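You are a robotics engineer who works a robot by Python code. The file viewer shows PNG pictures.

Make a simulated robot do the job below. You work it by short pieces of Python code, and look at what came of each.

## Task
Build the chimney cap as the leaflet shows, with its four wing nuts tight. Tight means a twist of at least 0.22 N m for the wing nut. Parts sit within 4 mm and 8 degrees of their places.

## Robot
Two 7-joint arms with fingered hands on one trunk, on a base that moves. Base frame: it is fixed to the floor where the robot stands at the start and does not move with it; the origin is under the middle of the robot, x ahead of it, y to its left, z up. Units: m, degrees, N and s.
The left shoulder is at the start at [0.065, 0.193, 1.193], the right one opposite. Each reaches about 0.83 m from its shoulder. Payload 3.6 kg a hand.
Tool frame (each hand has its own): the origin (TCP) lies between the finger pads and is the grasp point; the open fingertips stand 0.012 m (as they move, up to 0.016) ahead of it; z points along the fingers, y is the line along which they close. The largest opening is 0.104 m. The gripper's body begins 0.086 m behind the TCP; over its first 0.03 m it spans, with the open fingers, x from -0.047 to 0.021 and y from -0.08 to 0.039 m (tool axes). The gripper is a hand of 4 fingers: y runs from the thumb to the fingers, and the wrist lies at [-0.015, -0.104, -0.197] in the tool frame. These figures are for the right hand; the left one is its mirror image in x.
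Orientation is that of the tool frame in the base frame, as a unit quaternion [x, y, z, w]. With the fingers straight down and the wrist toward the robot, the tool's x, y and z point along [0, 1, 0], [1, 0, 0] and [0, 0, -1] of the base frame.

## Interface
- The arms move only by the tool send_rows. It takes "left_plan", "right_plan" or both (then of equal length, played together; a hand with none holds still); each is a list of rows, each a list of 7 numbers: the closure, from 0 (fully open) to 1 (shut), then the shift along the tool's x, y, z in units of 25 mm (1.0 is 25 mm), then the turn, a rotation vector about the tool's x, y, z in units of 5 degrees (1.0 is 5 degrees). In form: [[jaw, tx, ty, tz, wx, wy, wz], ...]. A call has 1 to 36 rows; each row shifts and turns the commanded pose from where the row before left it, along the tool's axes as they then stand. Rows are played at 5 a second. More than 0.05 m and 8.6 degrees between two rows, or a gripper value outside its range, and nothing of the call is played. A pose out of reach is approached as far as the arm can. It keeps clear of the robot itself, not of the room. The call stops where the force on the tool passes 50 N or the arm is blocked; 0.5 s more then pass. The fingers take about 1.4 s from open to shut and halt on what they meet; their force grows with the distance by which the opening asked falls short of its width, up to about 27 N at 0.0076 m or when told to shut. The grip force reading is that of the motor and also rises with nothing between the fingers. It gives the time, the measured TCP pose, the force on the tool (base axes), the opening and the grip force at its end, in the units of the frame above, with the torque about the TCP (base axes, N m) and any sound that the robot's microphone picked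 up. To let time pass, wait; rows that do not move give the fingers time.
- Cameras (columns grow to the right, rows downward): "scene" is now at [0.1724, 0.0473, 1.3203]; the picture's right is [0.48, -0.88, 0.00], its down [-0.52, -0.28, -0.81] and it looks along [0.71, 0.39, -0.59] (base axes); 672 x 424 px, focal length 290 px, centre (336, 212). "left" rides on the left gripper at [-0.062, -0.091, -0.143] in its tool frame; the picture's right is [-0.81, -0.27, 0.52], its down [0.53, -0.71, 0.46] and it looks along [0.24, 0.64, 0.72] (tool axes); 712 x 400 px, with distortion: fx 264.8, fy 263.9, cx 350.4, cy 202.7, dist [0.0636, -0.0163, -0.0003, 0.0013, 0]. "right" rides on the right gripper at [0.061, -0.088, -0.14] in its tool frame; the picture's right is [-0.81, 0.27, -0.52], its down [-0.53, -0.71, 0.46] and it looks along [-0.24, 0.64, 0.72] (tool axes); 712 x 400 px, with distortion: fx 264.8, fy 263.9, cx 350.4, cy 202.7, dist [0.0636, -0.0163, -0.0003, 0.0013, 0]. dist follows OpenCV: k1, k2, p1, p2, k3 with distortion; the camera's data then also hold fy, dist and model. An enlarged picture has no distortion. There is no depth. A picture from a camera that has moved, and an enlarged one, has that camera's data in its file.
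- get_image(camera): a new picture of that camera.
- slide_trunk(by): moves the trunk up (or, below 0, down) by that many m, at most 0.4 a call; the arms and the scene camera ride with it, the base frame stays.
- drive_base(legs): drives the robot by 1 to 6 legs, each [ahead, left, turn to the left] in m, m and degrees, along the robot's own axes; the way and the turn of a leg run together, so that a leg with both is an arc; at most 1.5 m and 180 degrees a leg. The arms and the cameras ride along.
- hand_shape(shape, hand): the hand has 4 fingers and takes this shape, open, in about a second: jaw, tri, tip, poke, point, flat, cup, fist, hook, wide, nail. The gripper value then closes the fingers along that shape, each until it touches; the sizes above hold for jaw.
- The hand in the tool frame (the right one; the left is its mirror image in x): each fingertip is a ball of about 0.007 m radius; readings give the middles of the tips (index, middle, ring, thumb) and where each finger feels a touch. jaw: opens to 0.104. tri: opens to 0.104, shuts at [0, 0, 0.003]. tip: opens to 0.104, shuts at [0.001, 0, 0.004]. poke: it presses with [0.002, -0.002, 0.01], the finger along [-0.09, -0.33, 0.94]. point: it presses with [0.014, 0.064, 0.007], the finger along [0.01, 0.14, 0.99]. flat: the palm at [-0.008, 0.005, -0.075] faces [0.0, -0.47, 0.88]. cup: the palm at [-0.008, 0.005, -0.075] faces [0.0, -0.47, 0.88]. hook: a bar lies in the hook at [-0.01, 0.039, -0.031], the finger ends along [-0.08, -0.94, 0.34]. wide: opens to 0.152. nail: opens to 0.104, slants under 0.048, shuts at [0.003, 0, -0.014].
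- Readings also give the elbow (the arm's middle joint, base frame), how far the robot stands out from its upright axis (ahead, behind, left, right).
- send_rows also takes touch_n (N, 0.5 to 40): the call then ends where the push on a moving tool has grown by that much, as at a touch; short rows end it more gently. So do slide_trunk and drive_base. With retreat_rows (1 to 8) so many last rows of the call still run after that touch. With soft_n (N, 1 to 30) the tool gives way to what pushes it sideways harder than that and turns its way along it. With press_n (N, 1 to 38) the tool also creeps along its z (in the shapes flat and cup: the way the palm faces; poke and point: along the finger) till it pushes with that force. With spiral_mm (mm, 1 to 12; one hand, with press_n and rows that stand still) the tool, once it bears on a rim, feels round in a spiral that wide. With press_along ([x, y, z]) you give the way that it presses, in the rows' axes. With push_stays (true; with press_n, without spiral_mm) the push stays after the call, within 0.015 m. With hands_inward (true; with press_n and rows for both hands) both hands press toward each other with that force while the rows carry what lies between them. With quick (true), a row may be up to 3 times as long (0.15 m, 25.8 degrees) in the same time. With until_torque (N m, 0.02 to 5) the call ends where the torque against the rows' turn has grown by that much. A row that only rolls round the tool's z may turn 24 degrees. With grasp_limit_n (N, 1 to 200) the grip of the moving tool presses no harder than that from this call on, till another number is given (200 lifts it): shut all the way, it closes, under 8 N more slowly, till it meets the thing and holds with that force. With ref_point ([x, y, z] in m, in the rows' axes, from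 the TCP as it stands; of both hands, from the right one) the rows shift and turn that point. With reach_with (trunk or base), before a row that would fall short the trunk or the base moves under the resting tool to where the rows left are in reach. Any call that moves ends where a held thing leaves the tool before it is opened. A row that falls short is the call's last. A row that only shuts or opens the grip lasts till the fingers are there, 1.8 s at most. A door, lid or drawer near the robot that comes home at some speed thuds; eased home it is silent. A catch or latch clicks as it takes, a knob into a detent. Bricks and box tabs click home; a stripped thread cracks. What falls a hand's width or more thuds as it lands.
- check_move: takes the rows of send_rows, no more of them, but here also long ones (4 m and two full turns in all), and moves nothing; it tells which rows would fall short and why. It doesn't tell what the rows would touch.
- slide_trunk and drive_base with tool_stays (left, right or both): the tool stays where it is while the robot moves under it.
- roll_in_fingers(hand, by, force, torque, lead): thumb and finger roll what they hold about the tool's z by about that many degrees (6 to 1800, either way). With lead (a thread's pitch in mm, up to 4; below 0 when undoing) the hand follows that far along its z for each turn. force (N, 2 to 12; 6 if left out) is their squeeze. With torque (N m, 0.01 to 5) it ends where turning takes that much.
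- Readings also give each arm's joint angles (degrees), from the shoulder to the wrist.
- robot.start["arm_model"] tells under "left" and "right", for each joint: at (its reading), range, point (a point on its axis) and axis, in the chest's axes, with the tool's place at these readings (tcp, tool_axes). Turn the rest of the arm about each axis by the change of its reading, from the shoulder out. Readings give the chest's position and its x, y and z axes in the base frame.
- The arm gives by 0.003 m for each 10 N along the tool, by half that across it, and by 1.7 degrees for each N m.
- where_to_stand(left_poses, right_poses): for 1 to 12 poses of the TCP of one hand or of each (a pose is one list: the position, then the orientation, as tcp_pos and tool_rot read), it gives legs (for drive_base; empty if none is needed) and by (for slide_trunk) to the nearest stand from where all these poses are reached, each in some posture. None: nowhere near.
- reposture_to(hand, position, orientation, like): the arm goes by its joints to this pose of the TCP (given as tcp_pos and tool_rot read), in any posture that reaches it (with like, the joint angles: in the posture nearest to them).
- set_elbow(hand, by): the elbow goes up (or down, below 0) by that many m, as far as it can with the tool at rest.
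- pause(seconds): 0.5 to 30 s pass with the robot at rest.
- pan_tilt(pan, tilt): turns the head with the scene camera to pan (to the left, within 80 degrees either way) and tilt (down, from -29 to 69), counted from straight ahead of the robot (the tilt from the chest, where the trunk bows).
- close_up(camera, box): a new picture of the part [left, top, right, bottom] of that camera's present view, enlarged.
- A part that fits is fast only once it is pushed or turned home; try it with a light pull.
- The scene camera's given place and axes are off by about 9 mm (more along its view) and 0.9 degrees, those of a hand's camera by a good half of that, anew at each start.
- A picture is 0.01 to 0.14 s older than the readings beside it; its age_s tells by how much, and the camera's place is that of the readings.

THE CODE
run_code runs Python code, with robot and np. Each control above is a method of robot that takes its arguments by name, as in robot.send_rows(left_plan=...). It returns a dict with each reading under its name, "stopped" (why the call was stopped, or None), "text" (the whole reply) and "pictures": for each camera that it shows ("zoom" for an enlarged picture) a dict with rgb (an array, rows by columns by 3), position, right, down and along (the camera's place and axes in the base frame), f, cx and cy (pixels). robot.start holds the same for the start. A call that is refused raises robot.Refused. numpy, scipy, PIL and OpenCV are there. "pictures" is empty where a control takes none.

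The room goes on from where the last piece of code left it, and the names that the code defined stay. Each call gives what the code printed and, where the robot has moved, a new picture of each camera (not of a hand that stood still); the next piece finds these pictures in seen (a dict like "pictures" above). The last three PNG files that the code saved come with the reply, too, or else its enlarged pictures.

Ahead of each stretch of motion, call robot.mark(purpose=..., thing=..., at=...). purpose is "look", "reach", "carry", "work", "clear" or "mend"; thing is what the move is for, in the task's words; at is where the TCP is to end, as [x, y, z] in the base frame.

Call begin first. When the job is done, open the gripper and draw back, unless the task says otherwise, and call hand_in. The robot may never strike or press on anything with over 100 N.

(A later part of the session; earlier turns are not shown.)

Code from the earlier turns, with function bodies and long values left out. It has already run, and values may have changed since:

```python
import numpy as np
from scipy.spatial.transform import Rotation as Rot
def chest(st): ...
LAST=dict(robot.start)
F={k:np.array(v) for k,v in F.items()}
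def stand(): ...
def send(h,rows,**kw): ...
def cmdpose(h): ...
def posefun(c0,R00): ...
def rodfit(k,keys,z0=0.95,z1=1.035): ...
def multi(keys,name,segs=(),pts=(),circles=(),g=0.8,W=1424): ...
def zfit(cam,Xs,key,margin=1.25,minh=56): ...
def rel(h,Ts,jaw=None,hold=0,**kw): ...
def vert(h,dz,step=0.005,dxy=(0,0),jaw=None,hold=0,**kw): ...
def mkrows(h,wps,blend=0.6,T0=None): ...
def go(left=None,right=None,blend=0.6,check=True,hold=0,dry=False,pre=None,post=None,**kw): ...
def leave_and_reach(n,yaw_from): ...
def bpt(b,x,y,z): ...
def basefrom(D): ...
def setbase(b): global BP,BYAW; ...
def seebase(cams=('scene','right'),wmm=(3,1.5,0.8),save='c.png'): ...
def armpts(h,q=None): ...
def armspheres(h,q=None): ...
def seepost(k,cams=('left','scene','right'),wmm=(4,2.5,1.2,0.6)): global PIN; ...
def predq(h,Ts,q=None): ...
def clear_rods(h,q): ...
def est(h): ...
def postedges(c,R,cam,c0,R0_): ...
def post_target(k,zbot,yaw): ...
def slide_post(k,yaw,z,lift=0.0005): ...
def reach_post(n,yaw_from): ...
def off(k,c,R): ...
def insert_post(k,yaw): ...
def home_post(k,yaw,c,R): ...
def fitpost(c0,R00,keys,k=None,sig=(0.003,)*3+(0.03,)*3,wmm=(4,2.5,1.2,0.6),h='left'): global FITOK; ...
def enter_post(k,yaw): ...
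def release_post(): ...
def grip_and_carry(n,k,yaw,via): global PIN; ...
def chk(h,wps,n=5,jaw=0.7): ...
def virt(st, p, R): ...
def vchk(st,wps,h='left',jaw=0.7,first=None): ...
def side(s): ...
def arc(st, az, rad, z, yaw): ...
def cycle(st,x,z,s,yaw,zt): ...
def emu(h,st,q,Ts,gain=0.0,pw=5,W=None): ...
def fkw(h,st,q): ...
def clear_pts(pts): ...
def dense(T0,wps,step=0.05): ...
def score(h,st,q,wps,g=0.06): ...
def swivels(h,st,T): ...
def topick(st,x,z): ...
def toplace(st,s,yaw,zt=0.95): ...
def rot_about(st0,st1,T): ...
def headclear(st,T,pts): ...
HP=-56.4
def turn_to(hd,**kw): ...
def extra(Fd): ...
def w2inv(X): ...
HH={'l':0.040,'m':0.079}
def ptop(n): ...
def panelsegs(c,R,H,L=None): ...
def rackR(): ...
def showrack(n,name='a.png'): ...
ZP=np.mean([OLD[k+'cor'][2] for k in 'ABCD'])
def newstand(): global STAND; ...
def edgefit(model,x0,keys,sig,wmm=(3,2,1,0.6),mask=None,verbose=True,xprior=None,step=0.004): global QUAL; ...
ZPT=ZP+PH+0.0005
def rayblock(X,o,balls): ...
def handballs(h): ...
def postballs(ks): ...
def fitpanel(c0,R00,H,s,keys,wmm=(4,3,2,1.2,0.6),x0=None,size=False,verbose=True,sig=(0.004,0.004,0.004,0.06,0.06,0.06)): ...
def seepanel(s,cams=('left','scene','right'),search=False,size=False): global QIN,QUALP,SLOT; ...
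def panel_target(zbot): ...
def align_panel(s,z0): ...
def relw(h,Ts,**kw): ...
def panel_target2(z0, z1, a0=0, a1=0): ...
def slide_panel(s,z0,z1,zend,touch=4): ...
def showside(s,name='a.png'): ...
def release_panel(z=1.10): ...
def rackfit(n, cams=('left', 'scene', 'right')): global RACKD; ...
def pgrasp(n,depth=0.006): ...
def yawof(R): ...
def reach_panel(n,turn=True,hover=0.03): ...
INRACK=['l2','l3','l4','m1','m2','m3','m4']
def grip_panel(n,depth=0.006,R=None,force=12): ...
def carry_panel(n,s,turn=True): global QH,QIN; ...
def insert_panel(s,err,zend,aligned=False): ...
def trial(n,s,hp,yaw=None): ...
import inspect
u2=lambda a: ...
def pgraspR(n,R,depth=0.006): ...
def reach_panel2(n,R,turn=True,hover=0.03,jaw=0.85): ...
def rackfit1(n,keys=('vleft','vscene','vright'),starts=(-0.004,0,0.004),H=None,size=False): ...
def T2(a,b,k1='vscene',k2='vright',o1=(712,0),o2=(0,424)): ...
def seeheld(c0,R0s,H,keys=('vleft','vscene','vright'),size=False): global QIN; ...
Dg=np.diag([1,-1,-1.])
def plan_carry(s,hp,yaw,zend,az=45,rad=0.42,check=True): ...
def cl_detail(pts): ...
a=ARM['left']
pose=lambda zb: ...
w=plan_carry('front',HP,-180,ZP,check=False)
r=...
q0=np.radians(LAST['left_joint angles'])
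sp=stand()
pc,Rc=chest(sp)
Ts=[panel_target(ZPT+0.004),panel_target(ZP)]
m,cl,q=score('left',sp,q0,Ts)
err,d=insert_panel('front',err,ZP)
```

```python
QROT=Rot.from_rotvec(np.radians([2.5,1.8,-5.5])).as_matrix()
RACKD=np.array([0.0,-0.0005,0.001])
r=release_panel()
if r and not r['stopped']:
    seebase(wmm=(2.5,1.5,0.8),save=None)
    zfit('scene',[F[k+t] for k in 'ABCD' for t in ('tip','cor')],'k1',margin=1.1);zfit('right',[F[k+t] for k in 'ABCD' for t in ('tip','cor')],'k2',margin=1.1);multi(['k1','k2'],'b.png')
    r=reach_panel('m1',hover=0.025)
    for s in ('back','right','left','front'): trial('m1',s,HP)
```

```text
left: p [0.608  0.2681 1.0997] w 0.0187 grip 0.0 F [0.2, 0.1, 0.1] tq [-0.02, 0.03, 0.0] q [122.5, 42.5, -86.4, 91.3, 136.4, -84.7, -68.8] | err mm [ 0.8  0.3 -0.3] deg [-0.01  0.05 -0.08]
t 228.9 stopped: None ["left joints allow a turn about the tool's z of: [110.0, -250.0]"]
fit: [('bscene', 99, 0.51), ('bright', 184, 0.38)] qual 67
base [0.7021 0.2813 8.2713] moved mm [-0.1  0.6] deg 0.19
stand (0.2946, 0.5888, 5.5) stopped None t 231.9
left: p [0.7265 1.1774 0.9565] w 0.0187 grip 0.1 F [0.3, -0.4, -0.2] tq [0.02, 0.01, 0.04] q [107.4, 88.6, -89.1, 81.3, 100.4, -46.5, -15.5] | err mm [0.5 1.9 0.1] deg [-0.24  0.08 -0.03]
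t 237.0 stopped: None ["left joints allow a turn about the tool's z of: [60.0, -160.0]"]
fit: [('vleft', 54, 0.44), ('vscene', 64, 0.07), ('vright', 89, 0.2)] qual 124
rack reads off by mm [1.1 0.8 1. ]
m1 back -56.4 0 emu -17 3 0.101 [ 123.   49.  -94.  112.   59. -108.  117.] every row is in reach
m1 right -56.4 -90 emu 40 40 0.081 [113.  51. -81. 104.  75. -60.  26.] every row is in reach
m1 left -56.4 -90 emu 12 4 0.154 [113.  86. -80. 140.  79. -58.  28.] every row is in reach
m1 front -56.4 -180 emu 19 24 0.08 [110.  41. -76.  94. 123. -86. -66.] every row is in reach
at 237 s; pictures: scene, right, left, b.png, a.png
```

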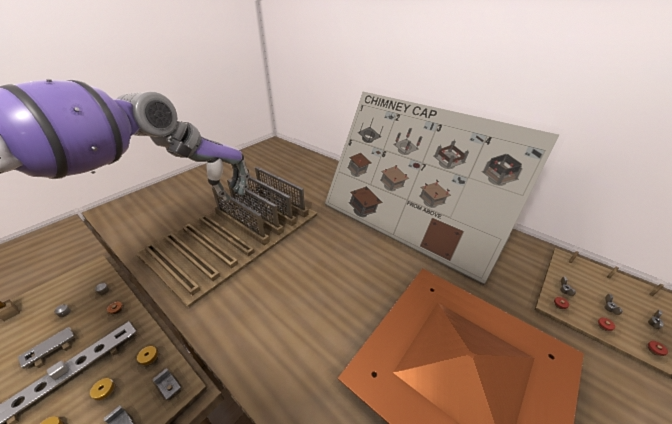

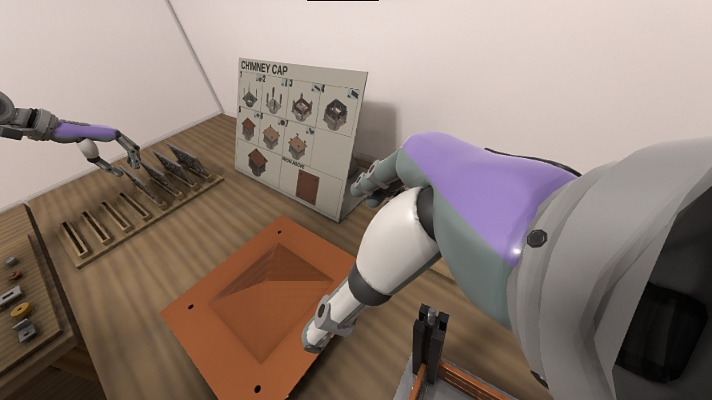

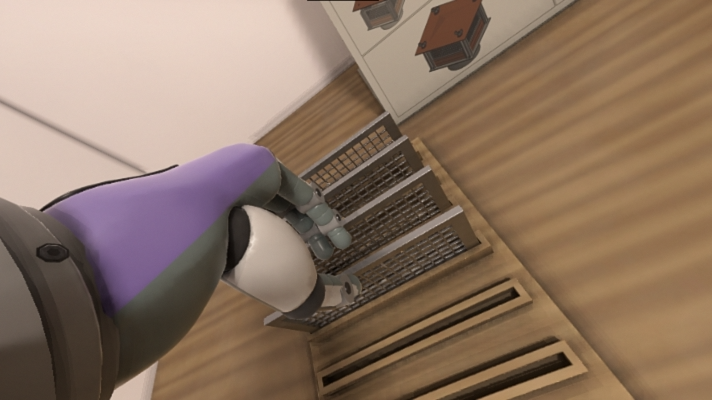

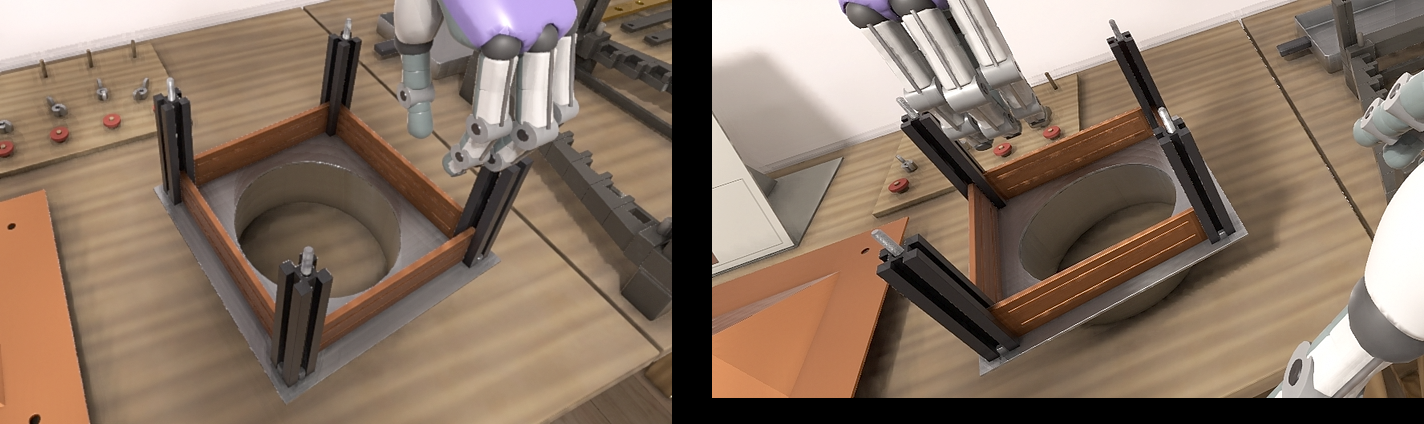

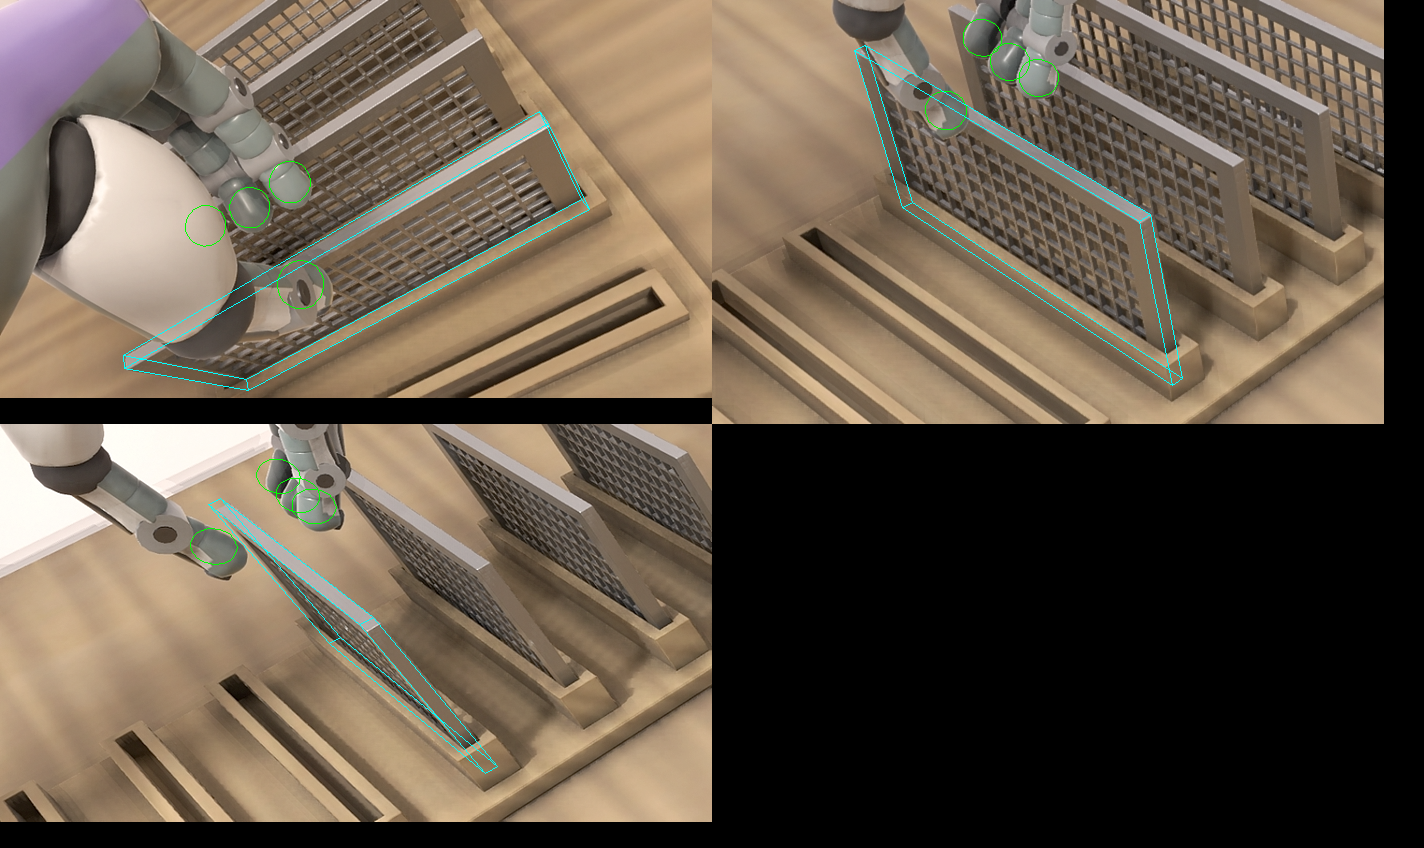

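```python
for hp in (-56.4,-50,-44,-38):
    for yaw in (0,-180): trial('m1','back',hp,yaw)
```

```text
m1 back -56.4 0 emu -17 3 0.101 [ 123.   49.  -94.  112.   59. -108.  117.] every row is in reach
m1 back -56.4 -180 emu -22 5 0.107 [ 115.   43.  -83.   57.  125. -106.  -98.] every row is in reach
m1 back -50 0 emu -8 4 0.1 [ 121.   40.  -91.  107.   58. -107.  114.] every row is in reach
m1 back -50 -180 emu -35 4 0.105 [ 117.   30.  -85.   47.  125. -108. -103.] every row is in reach
m1 back -44 0 emu 0 4 0.099 [ 119.   31.  -89.  101.   56. -107.  111.] every row is in reach
m1 back -44 -180 emu -39 -270 0.088 [ 118.  -23.  -94.    2.  111. -115. -159.] left hand would fall short: row 4 (row 4: joint 6 at its end (1 is at the shoulder); short by 0.015 m and 4.0 degrees; another posture of the arm reaches the last pose; w
m1 back -38 0 emu 2 6 0.102 [ 119.   23.  -89.   95.   55. -105.  108.] every row is in reach
m1 back -38 -180 emu -49 -16 0.097 [ 118.    4.  -85.   19.  120. -113. -115.] left hand would fall short: row 4, 5 (row 4: joint 6 at its end (1 is at the shoulder); short by 0.038 m and 9.0 degrees; no clear posture reaches the last pose from here
at 237 s; pictures: scene
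```

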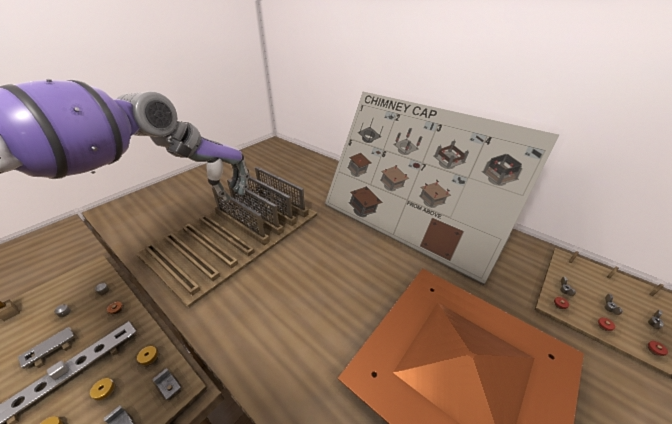

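```python
HP=-50.0
ok=grip_panel('m1',depth=0.004);print(ok)
if ok:
    r=carry_panel('m1','back')
    if r is not None and not r['stopped']:
        seebase(wmm=(2.5,1.5,0.8),save=None); err=seepanel('back',search=True,size=True)
```

```text
left: p [0.7268 1.1768 0.9341] w 0.0 grip 11.7 F [0.2, 0.3, 0.1] tq [0.06, 0.02, -0.12] q [104.8, 87.7, -90.4, 80.8, 100.7, -42.9, -16.0] | err mm [-0.3 -0.   0.7] deg [ 0.24  0.25 -0.19]
t 240.1 stopped: None ['left_touch: [[-0.0069, 0.0012, 0.0043], [0.0106, 0.0008, 0.0033], [0.0281, 0.0012, 0.0017], [-0.0002, -0.0053, 0.0029]]', "left joints allow a turn about the tool's z of: [60.0, -160.0]"]
True
left: p [0.8244 0.8394 1.151 ] w 0.0001 grip 12.0 F [-0.3, -0.6, -1.3] tq [0.03, -0.03, 0.03] q [137.0, 37.8, -92.2, 99.5, 69.7, -111.3, 106.3] | err mm [ 1.9  1.2 -0.8] deg [ 0.25 -0.05  0.53]
t 244.4 stopped: None ['left_touch: [[-0.0046, 0.0024, 0.0039], [0.0104, -0.0003, 0.0029], [0.0269, -0.0016, 0.0], [0.0012, -0.0037, 0.0033]]', "left joints allow a turn about the tool's z of: [180.0, -80.0]"]
stand (0.2952, 0.586, -49.8) stopped None t 247.6
fit: [('bscene', 112, 0.39), ('bright', 186, 0.94)] qual 72
base [0.7023 0.2813 8.2137] moved mm [ 0.2 -0. ] deg -0.06
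[(421, -6, [0.5, -3.4, 1.8]), (417, -3, [0.5, -3.3, 1.9]), (417, 0, [0.5, -3.3, 1.9]), (408, 3, [0.3, -2.4, 1.9])]
fit: [('vleft', 142, 0.07), ('vscene', 189, 0.1), ('vright', 213, 0.1)] qual 426
size 0.17472448950444455 0.08032371353782043
posts dx,dy,yaw [ 0.1  0.7 -0.5  0.7  0.   1.8] view shifts [1.3 0.1 0.4 0.1 0.1 1. ]
ends (across, along, over post tops) mm [[-14.6, 1.9, 42.7], [-5.9, 1.7, 41.3]] lean -6.2
in hand [ 0.0029 -0.0044  0.0368] [-3.79  2.14 -7.2 ]
at 248 s; pictures: scene, right, left, a.png
```

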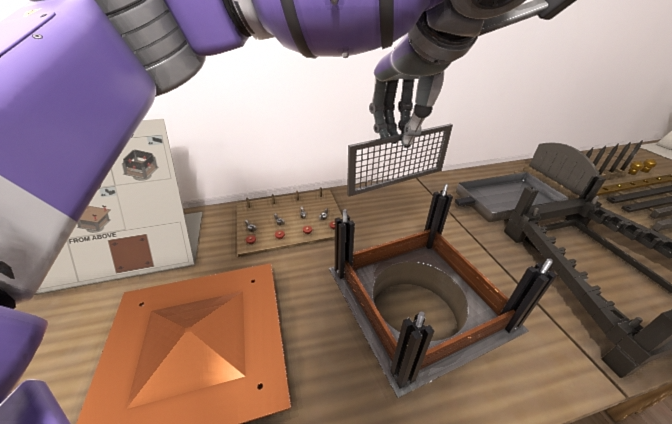

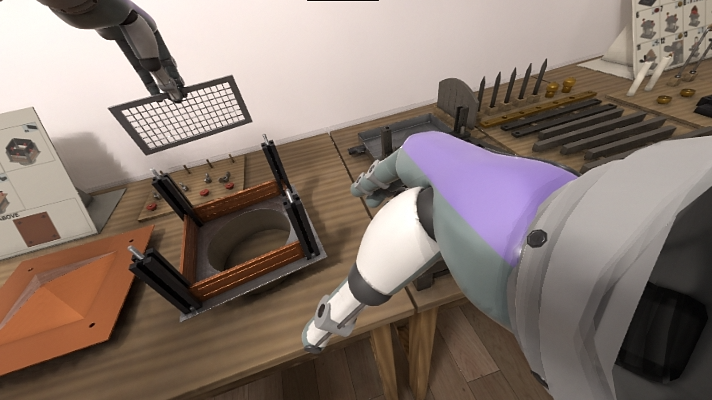

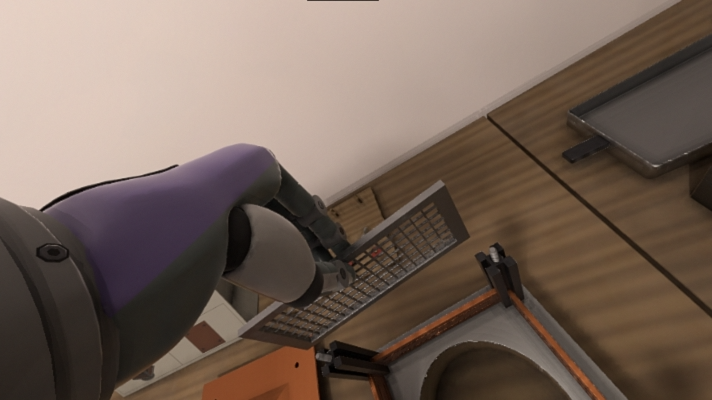

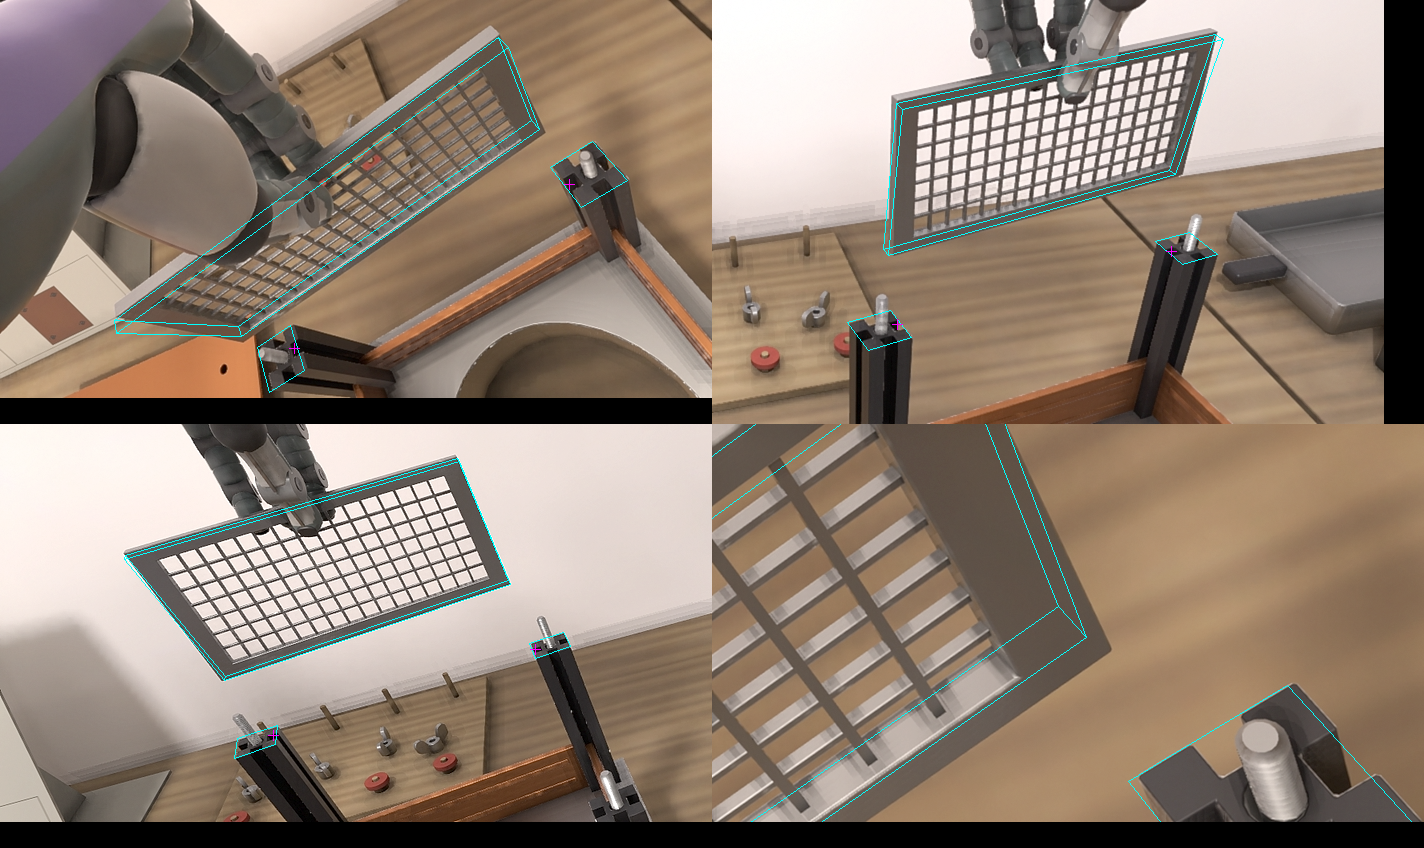

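```python
SILONLY=False
src=inspect.getsource(fitpanel).replace('sil_only=True','sil_only=SILONLY')
def defn(src,name):
    import linecache
    fn='<def_%s_%d>'%(name,len(linecache.cache));linecache.cache[fn]=(len(src),None,src.splitlines(True),fn);exec(compile(src,fn,'exec'),globals())
defn(src,'fitpanel')
src=inspect.getsource(seepanel)
i0=src.index('    if search:');i1=src.index('    x=fitpanel(c0,R00,QH,s,keys,size=size)')
new='''    if search:
        best=[];ny=R00[:,1];ux=R00[:,0]
        grid=[(dt,db,yw) for dt in (-0.003,0,0.003) for db in (-0.008,-0.004,0,0.004,0.008) for yw in ((-3,3) if search>1 else (0,))]
        for dt,db,yw in grid:
            xi=np.r_[ny*(dt+db)/2,-ux*(dt-db)/QH*np.sign(R00[2,2])+[0,0,np.radians(yw)]]
            x=fitpanel(c0,R00,QH,s,keys,(4,2.5,1.2) if search>1 else (2.5,1.2),xi,verbose=False,sig=(0.004,0.004,0.004,0.1,0.1,0.15));best.append((QUAL,yw,x))
        best.sort(key=lambda b:-b[0]);print([(round(b[0]),(b[2][:3]*1000).round(1).tolist(),np.degrees(b[2][3:6]).round(1).tolist()) for b in best[:5]])
        c0,R00=posefun(c0,R00)(best[0][2])
'''
src=src[:i0]+new+src[i1:].replace('x=fitpanel(c0,R00,QH,s,keys,size=size)','x=fitpanel(c0,R00,QH,s,keys,(2,1.2,0.6) if search else (4,3,2,1.2,0.6),size=size)')
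defn(src,'seepanel')
import time;t0=time.time()
QIN=(np.array([0.0029,-0.002,0.036]),Rot.from_rotvec(np.radians([0,2.1,-7.2])).as_matrix()@Dg)
err=seepanel('back',search=1,size=True);print(time.time()-t0)
```

```text
[(536, [-1.8, 0.3, 1.0], [-0.7, 2.4, -0.1]), (535, [-1.8, 0.3, 1.0], [-0.7, 2.4, -0.1]), (529, [-2.0, 0.3, 1.0], [-0.7, 2.7, -0.0]), (528, [-2.0, 0.3, 1.0], [-0.7, 2.7, -0.0]), (511, [-1.9, 0.3, 1.0], [-0.6, 2.0, -0.0])]
fit: [('vleft', 159, 0.08), ('vscene', 220, 0.09), ('vright', 235, 0.1)] qual 524
size 0.17518945283512857 0.07861375783102531
posts dx,dy,yaw [ 0.2  0.7 -0.5  1.  -0.   2. ] view shifts [ 1.1 -0.3  0.4  0.2 -0.1 -0.2]
ends (across, along, over post tops) mm [[-10.5, 2.1, 44.3], [-1.7, 1.9, 43.0]] lean 0.4
in hand [ 0.0032 -0.0037  0.0349] [ 2.84  1.76 -7.27]
63.4028742313385
at 248 s; pictures: a.png
```

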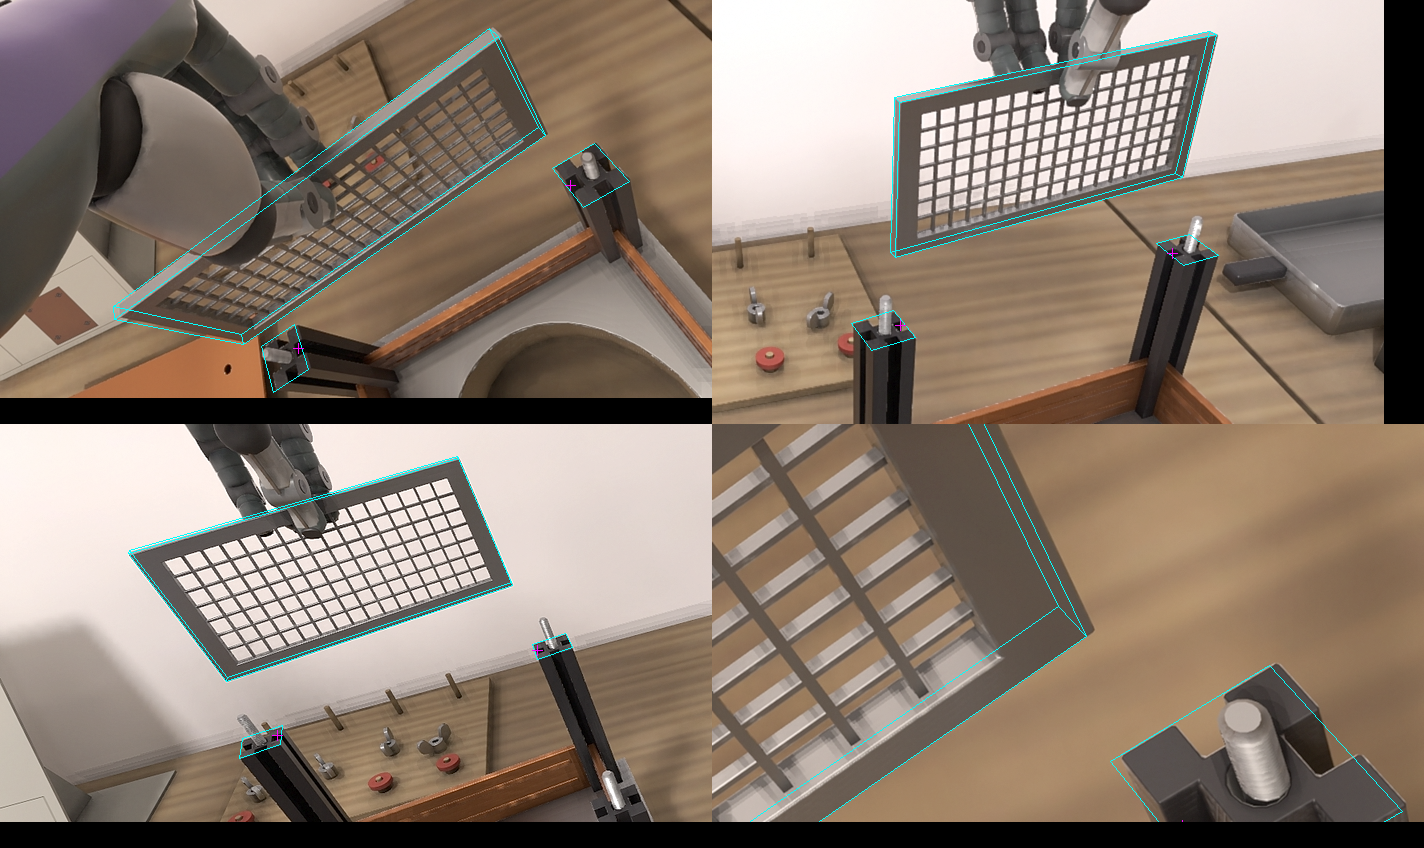

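```python
src=inspect.getsource(seepanel).replace('(2,1.2,0.6) if search else (4,3,2,1.2,0.6)','(2,1.2,0.6) if search else (2.6,2,1.2,0.6)');defn(src,'seepanel')
HH['m']=QH=0.0788;QMIN=330
err,d=insert_panel('back',err,ZP+0.0394);print(err,d)
if d is not None: showside('back','b.png')
```

```text
emu margin 5 clear 0.11
left: p [0.7989 0.2936 1.1124] w 0.0015 grip 11.8 F [0.1, 0.3, -0.8] tq [-0.01, 0.01, -0.04] q [138.6, 38.7, -100.9, 104.2, 70.5, -103.2, 110.0] | err mm [-0.2  0.6  0.4] deg [-0.22  0.03 -0.22]
t 250.0 stopped: None ['left_touch: [[-0.0067, 0.002, 0.0037], [0.01, 0.001, 0.0027], [0.0275, 0.0004, 0.0007], [0.0013, -0.0036, 0.0034]]', "left joints allow a turn about the tool's z of: [190.0, -100.0]"]
fit: [('vleft', 128, 0.13), ('vscene', 214, 0.06), ('vright', 249, 0.1)] qual 502
posts dx,dy,yaw [-0.2  0.8 -0.4  0.3 -0.1  1.6] view shifts [ 0.8  0.7  0.1  0.2  0.  -0.2]
ends (across, along, over post tops) mm [[3.3, -2.1, 6.5], [-8.2, -2.6, 0.9]] lean -1.7
in hand [ 0.0014 -0.0035  0.0349] [ 1.05  0.1  -3.82]
left: p [0.7982 0.2951 1.1106] w 0.0015 grip 11.8 F [-0.3, -0.2, -0.7] tq [0.01, -0.02, -0.02] q [139.1, 36.3, -102.3, 100.2, 74.0, -104.6, 111.3] | err mm [-1.4  1.  -0.2] deg [ 0.19 -0.07  0.11]
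t 250.8 stopped: None ['left_touch: [[-0.0072, 0.002, 0.0041], [0.0099, 0.0011, 0.0043], [0.0269, 0.0001, -0.0008], [0.0008, -0.0035, 0.0028]]', "left joints allow a turn about the tool's z of: [190.0, -90.0]"]
fit: [('vleft', 119, 0.08), ('vscene', 211, 0.05), ('vright', 245, 0.12)] qual 491
posts dx,dy,yaw [-0.   0.8 -0.5  0.5 -0.1  1.6] view shifts [ 1.   0.7 -0.2  0.1 -0.2  0.1]
ends (across, along, over post tops) mm [[-0.0, 0.1, 2.8], [-0.4, 0.1, 2.7]] lean -0.2
in hand [ 0.0009 -0.0029  0.0359] [ 0.85 -0.09 -3.62]
left: p [0.7981 0.296  1.0293] w 0.0001 grip 12.4 F [-0.3, -0.2, 0.1] tq [-0.03, -0.03, -0.01] q [132.5, 36.7, -107.9, 103.9, 68.2, -98.3, 118.5] | err mm [-1.1  1.6  3.8] deg [-0.06 -0.21 -0.02]
t 255.6 stopped: stopped in row 20 (left hand): the force on the tool changed by as much as was asked; the commanded pose now lies on the row's line, as far along as the tool got ['left_touch: [[-0.0082, 0.0008, 0.0038], [0.0097, -0.0001, 0.0034], [0.0268, -0.0013, -0.0009], [0.0, -0.0054, 0.0033]]', "left joints allow a turn about the tool's z of: [250.0, -90.0]", "stopped in row 20 (left hand): the force on the tool changed by as much as was asked; the commanded pose now lies on the row's line, as far along as the tool got"]
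lower edge over its seat, mm 0.2
[[-0.0178  0.0865  2.8051]
 [-0.4345  0.086   2.7268]] 0.0002484056049041339
at 256 s; pictures: scene, left, a.png, b.png
```

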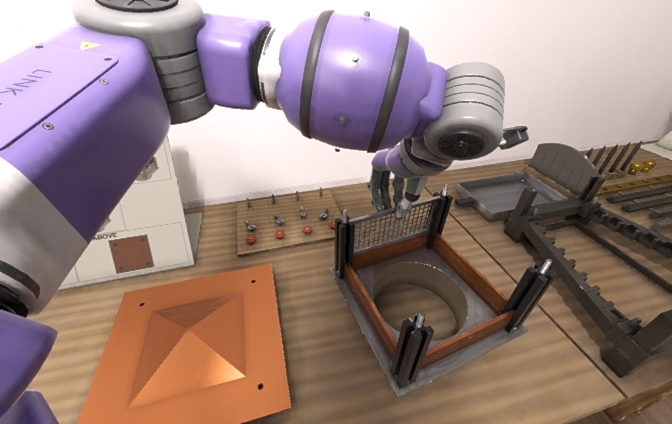

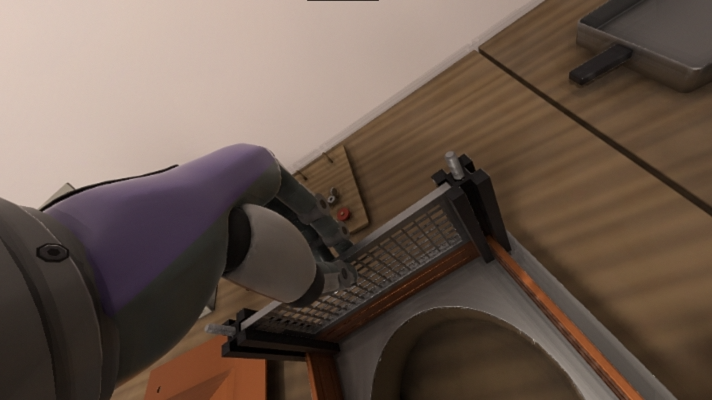

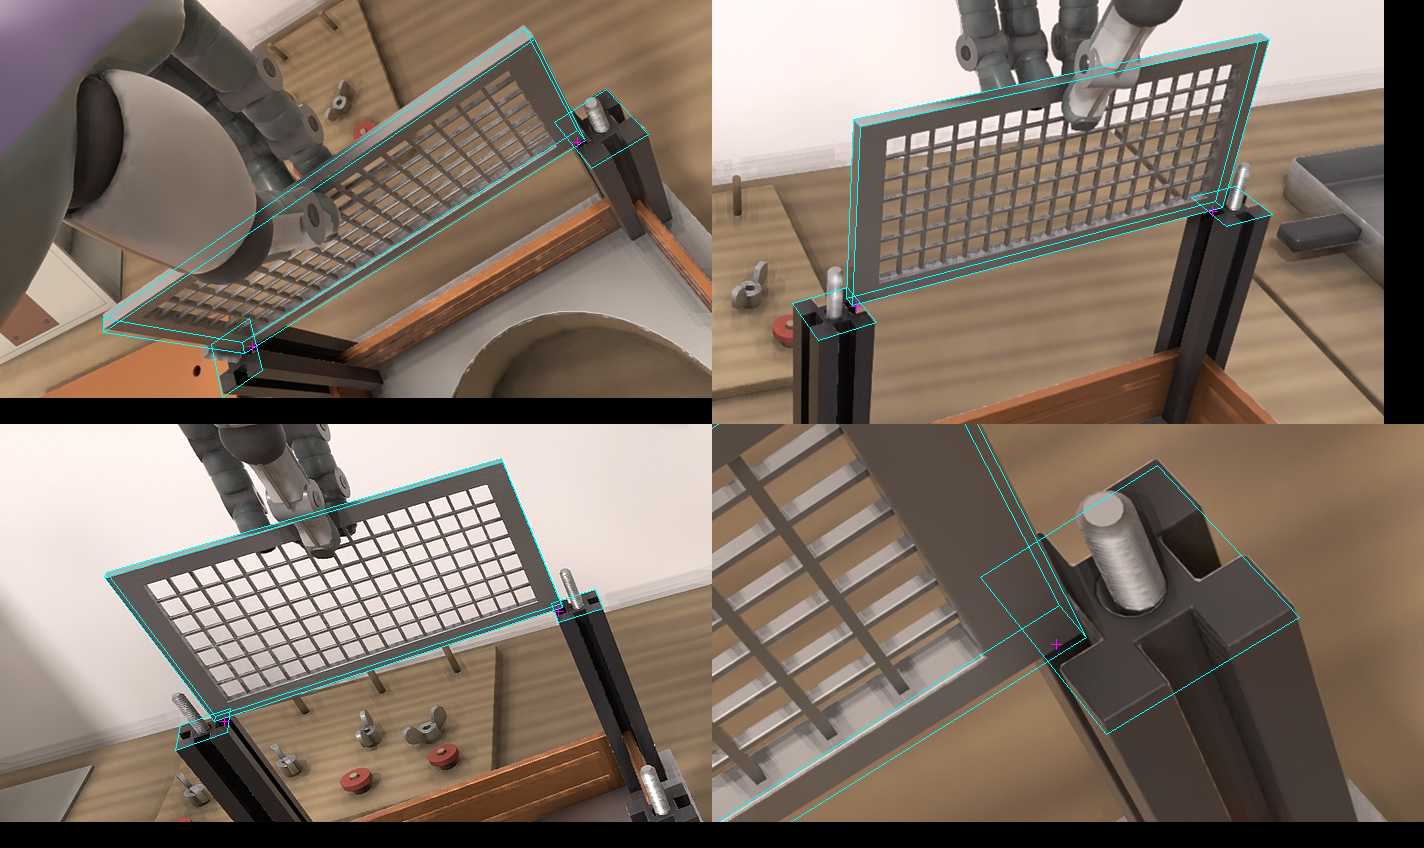

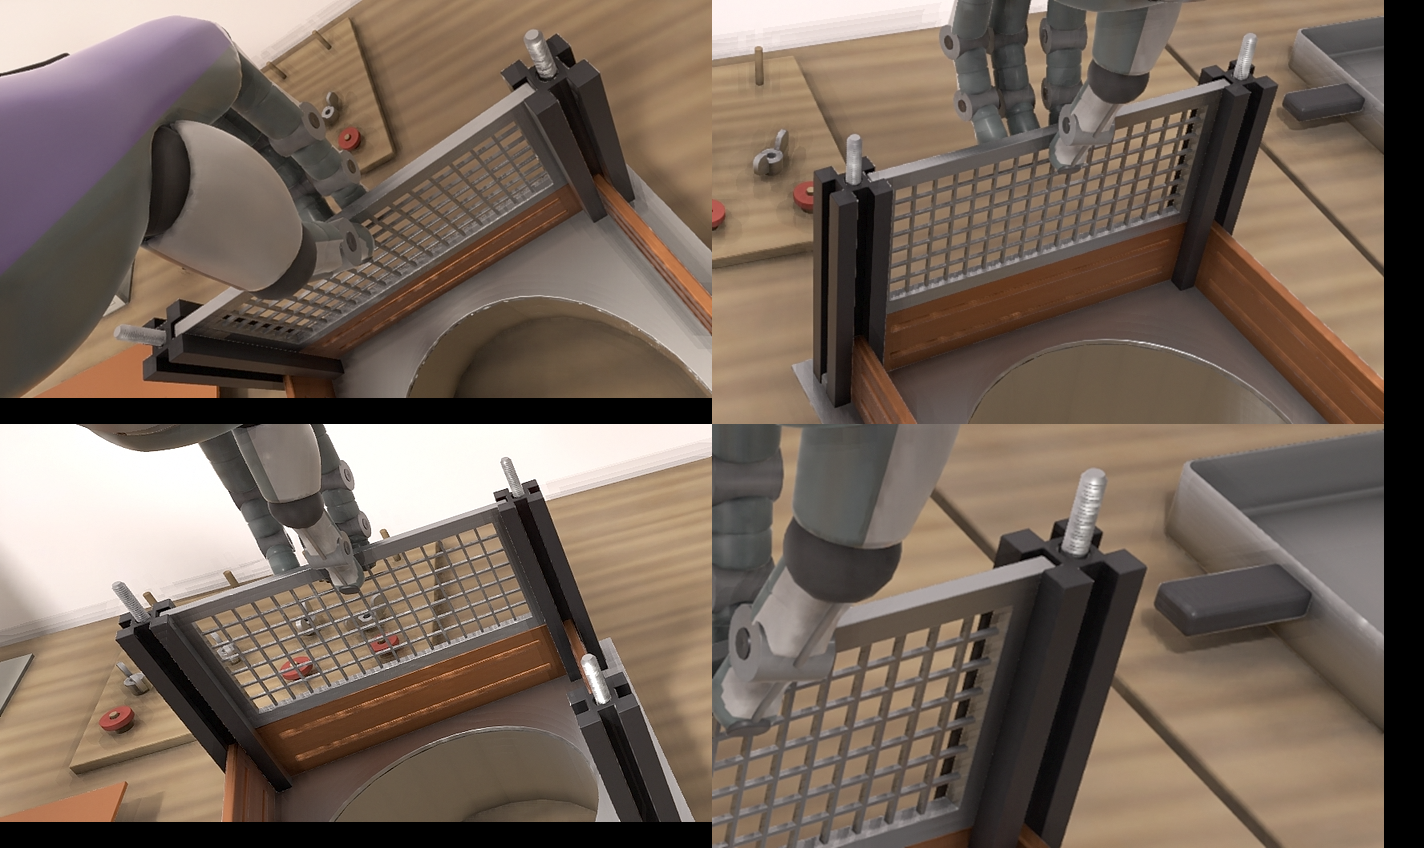

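```python
HP=-56.4
QROT=Rot.from_rotvec(np.radians([1.5,1.0,-5.5])).as_matrix()
r=release_panel()
if r and not r['stopped']:
    seebase(wmm=(2.5,1.5,0.8),save=None)
    r=reach_panel('m2',hover=0.025)
    trial('m2','right',HP)
```

```text
left: p [0.7986 0.2952 1.101 ] w 0.0193 grip 0.0 F [-0.1, 0.2, -0.5] tq [0.0, 0.03, 0.02] q [140.0, 36.5, -104.2, 101.3, 74.4, -103.2, 112.5] | err mm [0.6 0.3 1. ] deg [-0.03  0.1   0.08]
t 258.2 stopped: None ["left joints allow a turn about the tool's z of: [190.0, -90.0]"]
fit: [('bscene', 98, 0.56), ('bright', 188, 0.32)] qual 89
base [0.702  0.2812 8.233 ] moved mm [-0.2 -0.1] deg 0.02
stand (0.298, 0.5858, 6.9) stopped None t 261.0
left: p [0.7694 1.1795 0.9573] w 0.0193 grip 0.1 F [-0.1, -0.7, -0.5] tq [-0.04, 0.0, -0.01] q [119.4, 77.5, -104.6, 70.6, 105.1, -44.5, -17.5] | err mm [-0.6  1.4  0.9] deg [-0.16 -0.    0.13]
t 264.9 stopped: None ["left joints allow a turn about the tool's z of: [40.0, -140.0]"]
fit: [('vleft', 55, 0.39), ('vscene', 65, 0.06), ('vright', 83, 1.53)] qual 61
rack reads off by mm [1.  0.2 1. ]
m2 right -56.4 -90 emu 31 39 0.098 [125.  50. -96. 104.  79. -54.  29.] every row is in reach
at 265 s; pictures: scene, right, left, a.png
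```

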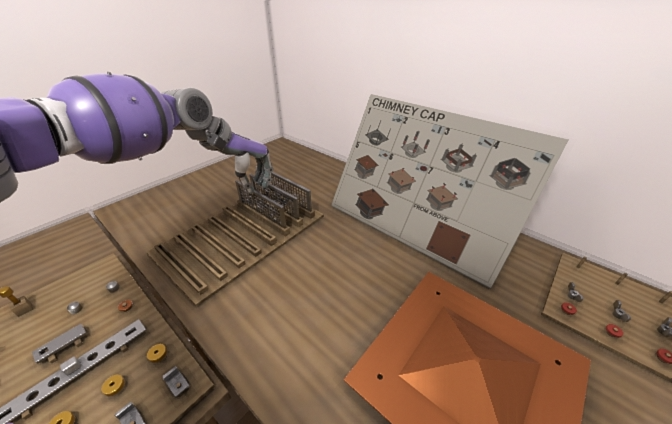

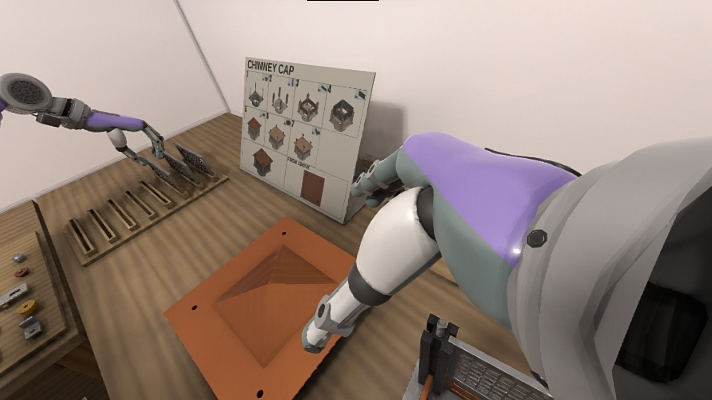

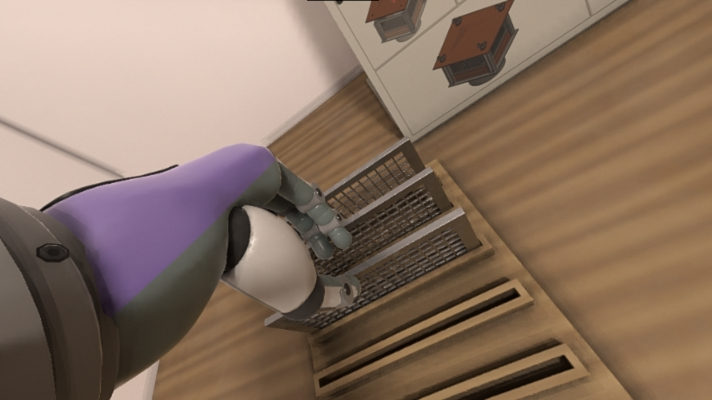

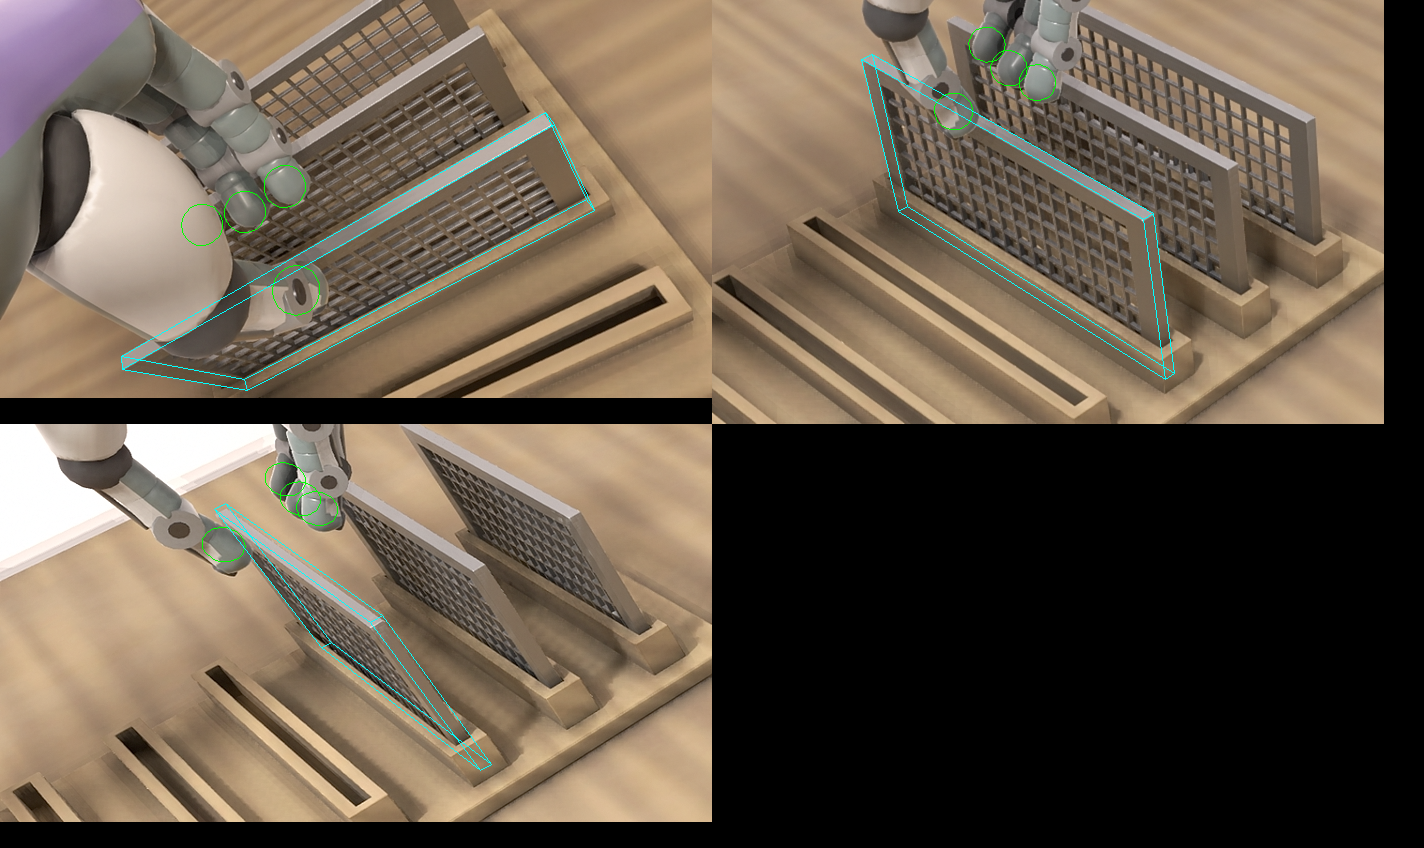

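```python
ok=grip_panel('m2',depth=0.0045);print(ok)
if ok:
    r=carry_panel('m2','right')
    if r is not None and not r['stopped']:
        seebase(wmm=(2.5,1.5,0.8),save=None); err=seepanel('right',search=1)
```

```text
left: p [0.7703 1.1777 0.9332] w 0.0 grip 12.1 F [-0.2, -0.9, 0.3] tq [0.02, 0.02, -0.08] q [116.8, 77.0, -103.7, 70.1, 105.6, -42.5, -18.7] | err mm [0.5 0.3 0.3] deg [ 0.24  0.41 -0.52]
t 267.3 stopped: None ['left_touch: [[-0.0066, 0.0011, 0.0052], [0.01, 0.0008, 0.003], [0.0277, 0.0006, 0.0015], [-0.0003, -0.0047, 0.0043]]', "left joints allow a turn about the tool's z of: [40.0, -140.0]"]
True
left: p [0.8426 0.7751 1.1495] w 0.0 grip 11.9 F [-0.3, 0.2, -1.1] tq [0.0, -0.01, 0.0] q [138.3, 46.9, -93.1, 97.8, 93.0, -64.4, 24.0] | err mm [-1.1 -2.8 -1. ] deg [-0.29 -0.24  0.3 ]
t 271.7 stopped: None ['left_touch: [[-0.005, 0.0017, 0.005], [0.0098, 0.0001, 0.0034], [0.0268, -0.0021, 0.0002], [0.0008, -0.0045, 0.0036]]', "left joints allow a turn about the tool's z of: [100.0, -150.0]"]
stand (0.2984, 0.5852, -56.3) stopped None t 274.9
fit: [('bscene', 109, 0.46), ('bright', 183, 0.47)] qual 61
base [0.7038 0.2817 8.4849] moved mm [1.7 0.4] deg 0.25
[(373, [1.5, 0.4, 2.0], [0.2, 0.6, -0.5]), (362, [1.5, 0.4, 2.0], [0.2, 0.6, -0.6]), (319, [1.7, -0.0, 1.6], [-0.9, 0.3, -0.4]), (315, [1.5, 0.3, 1.9], [0.7, 0.7, -0.4]), (304, [1.0, 1.2, 0.2], [-3.0, -0.3, -0.3])]
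fit: [('vleft', 145, 0.15), ('vscene', 220, 0.1), ('vright', 233, 0.26)] qual 371
posts dx,dy,yaw [-0.1  1.2  0.4  0.7  0.2  0.1] view shifts [ 1.   0.1  1.4 -0.4  0.3 -0.1]
ends (across, along, over post tops) mm [[-1.1, -5.7, 44.2], [-1.4, -5.7, 41.6]] lean -0.3
in hand [ 0.0025 -0.0029  0.0345] [ 1.66  0.43 -4.96]
at 275 s; pictures: scene, right, left, a.png
```

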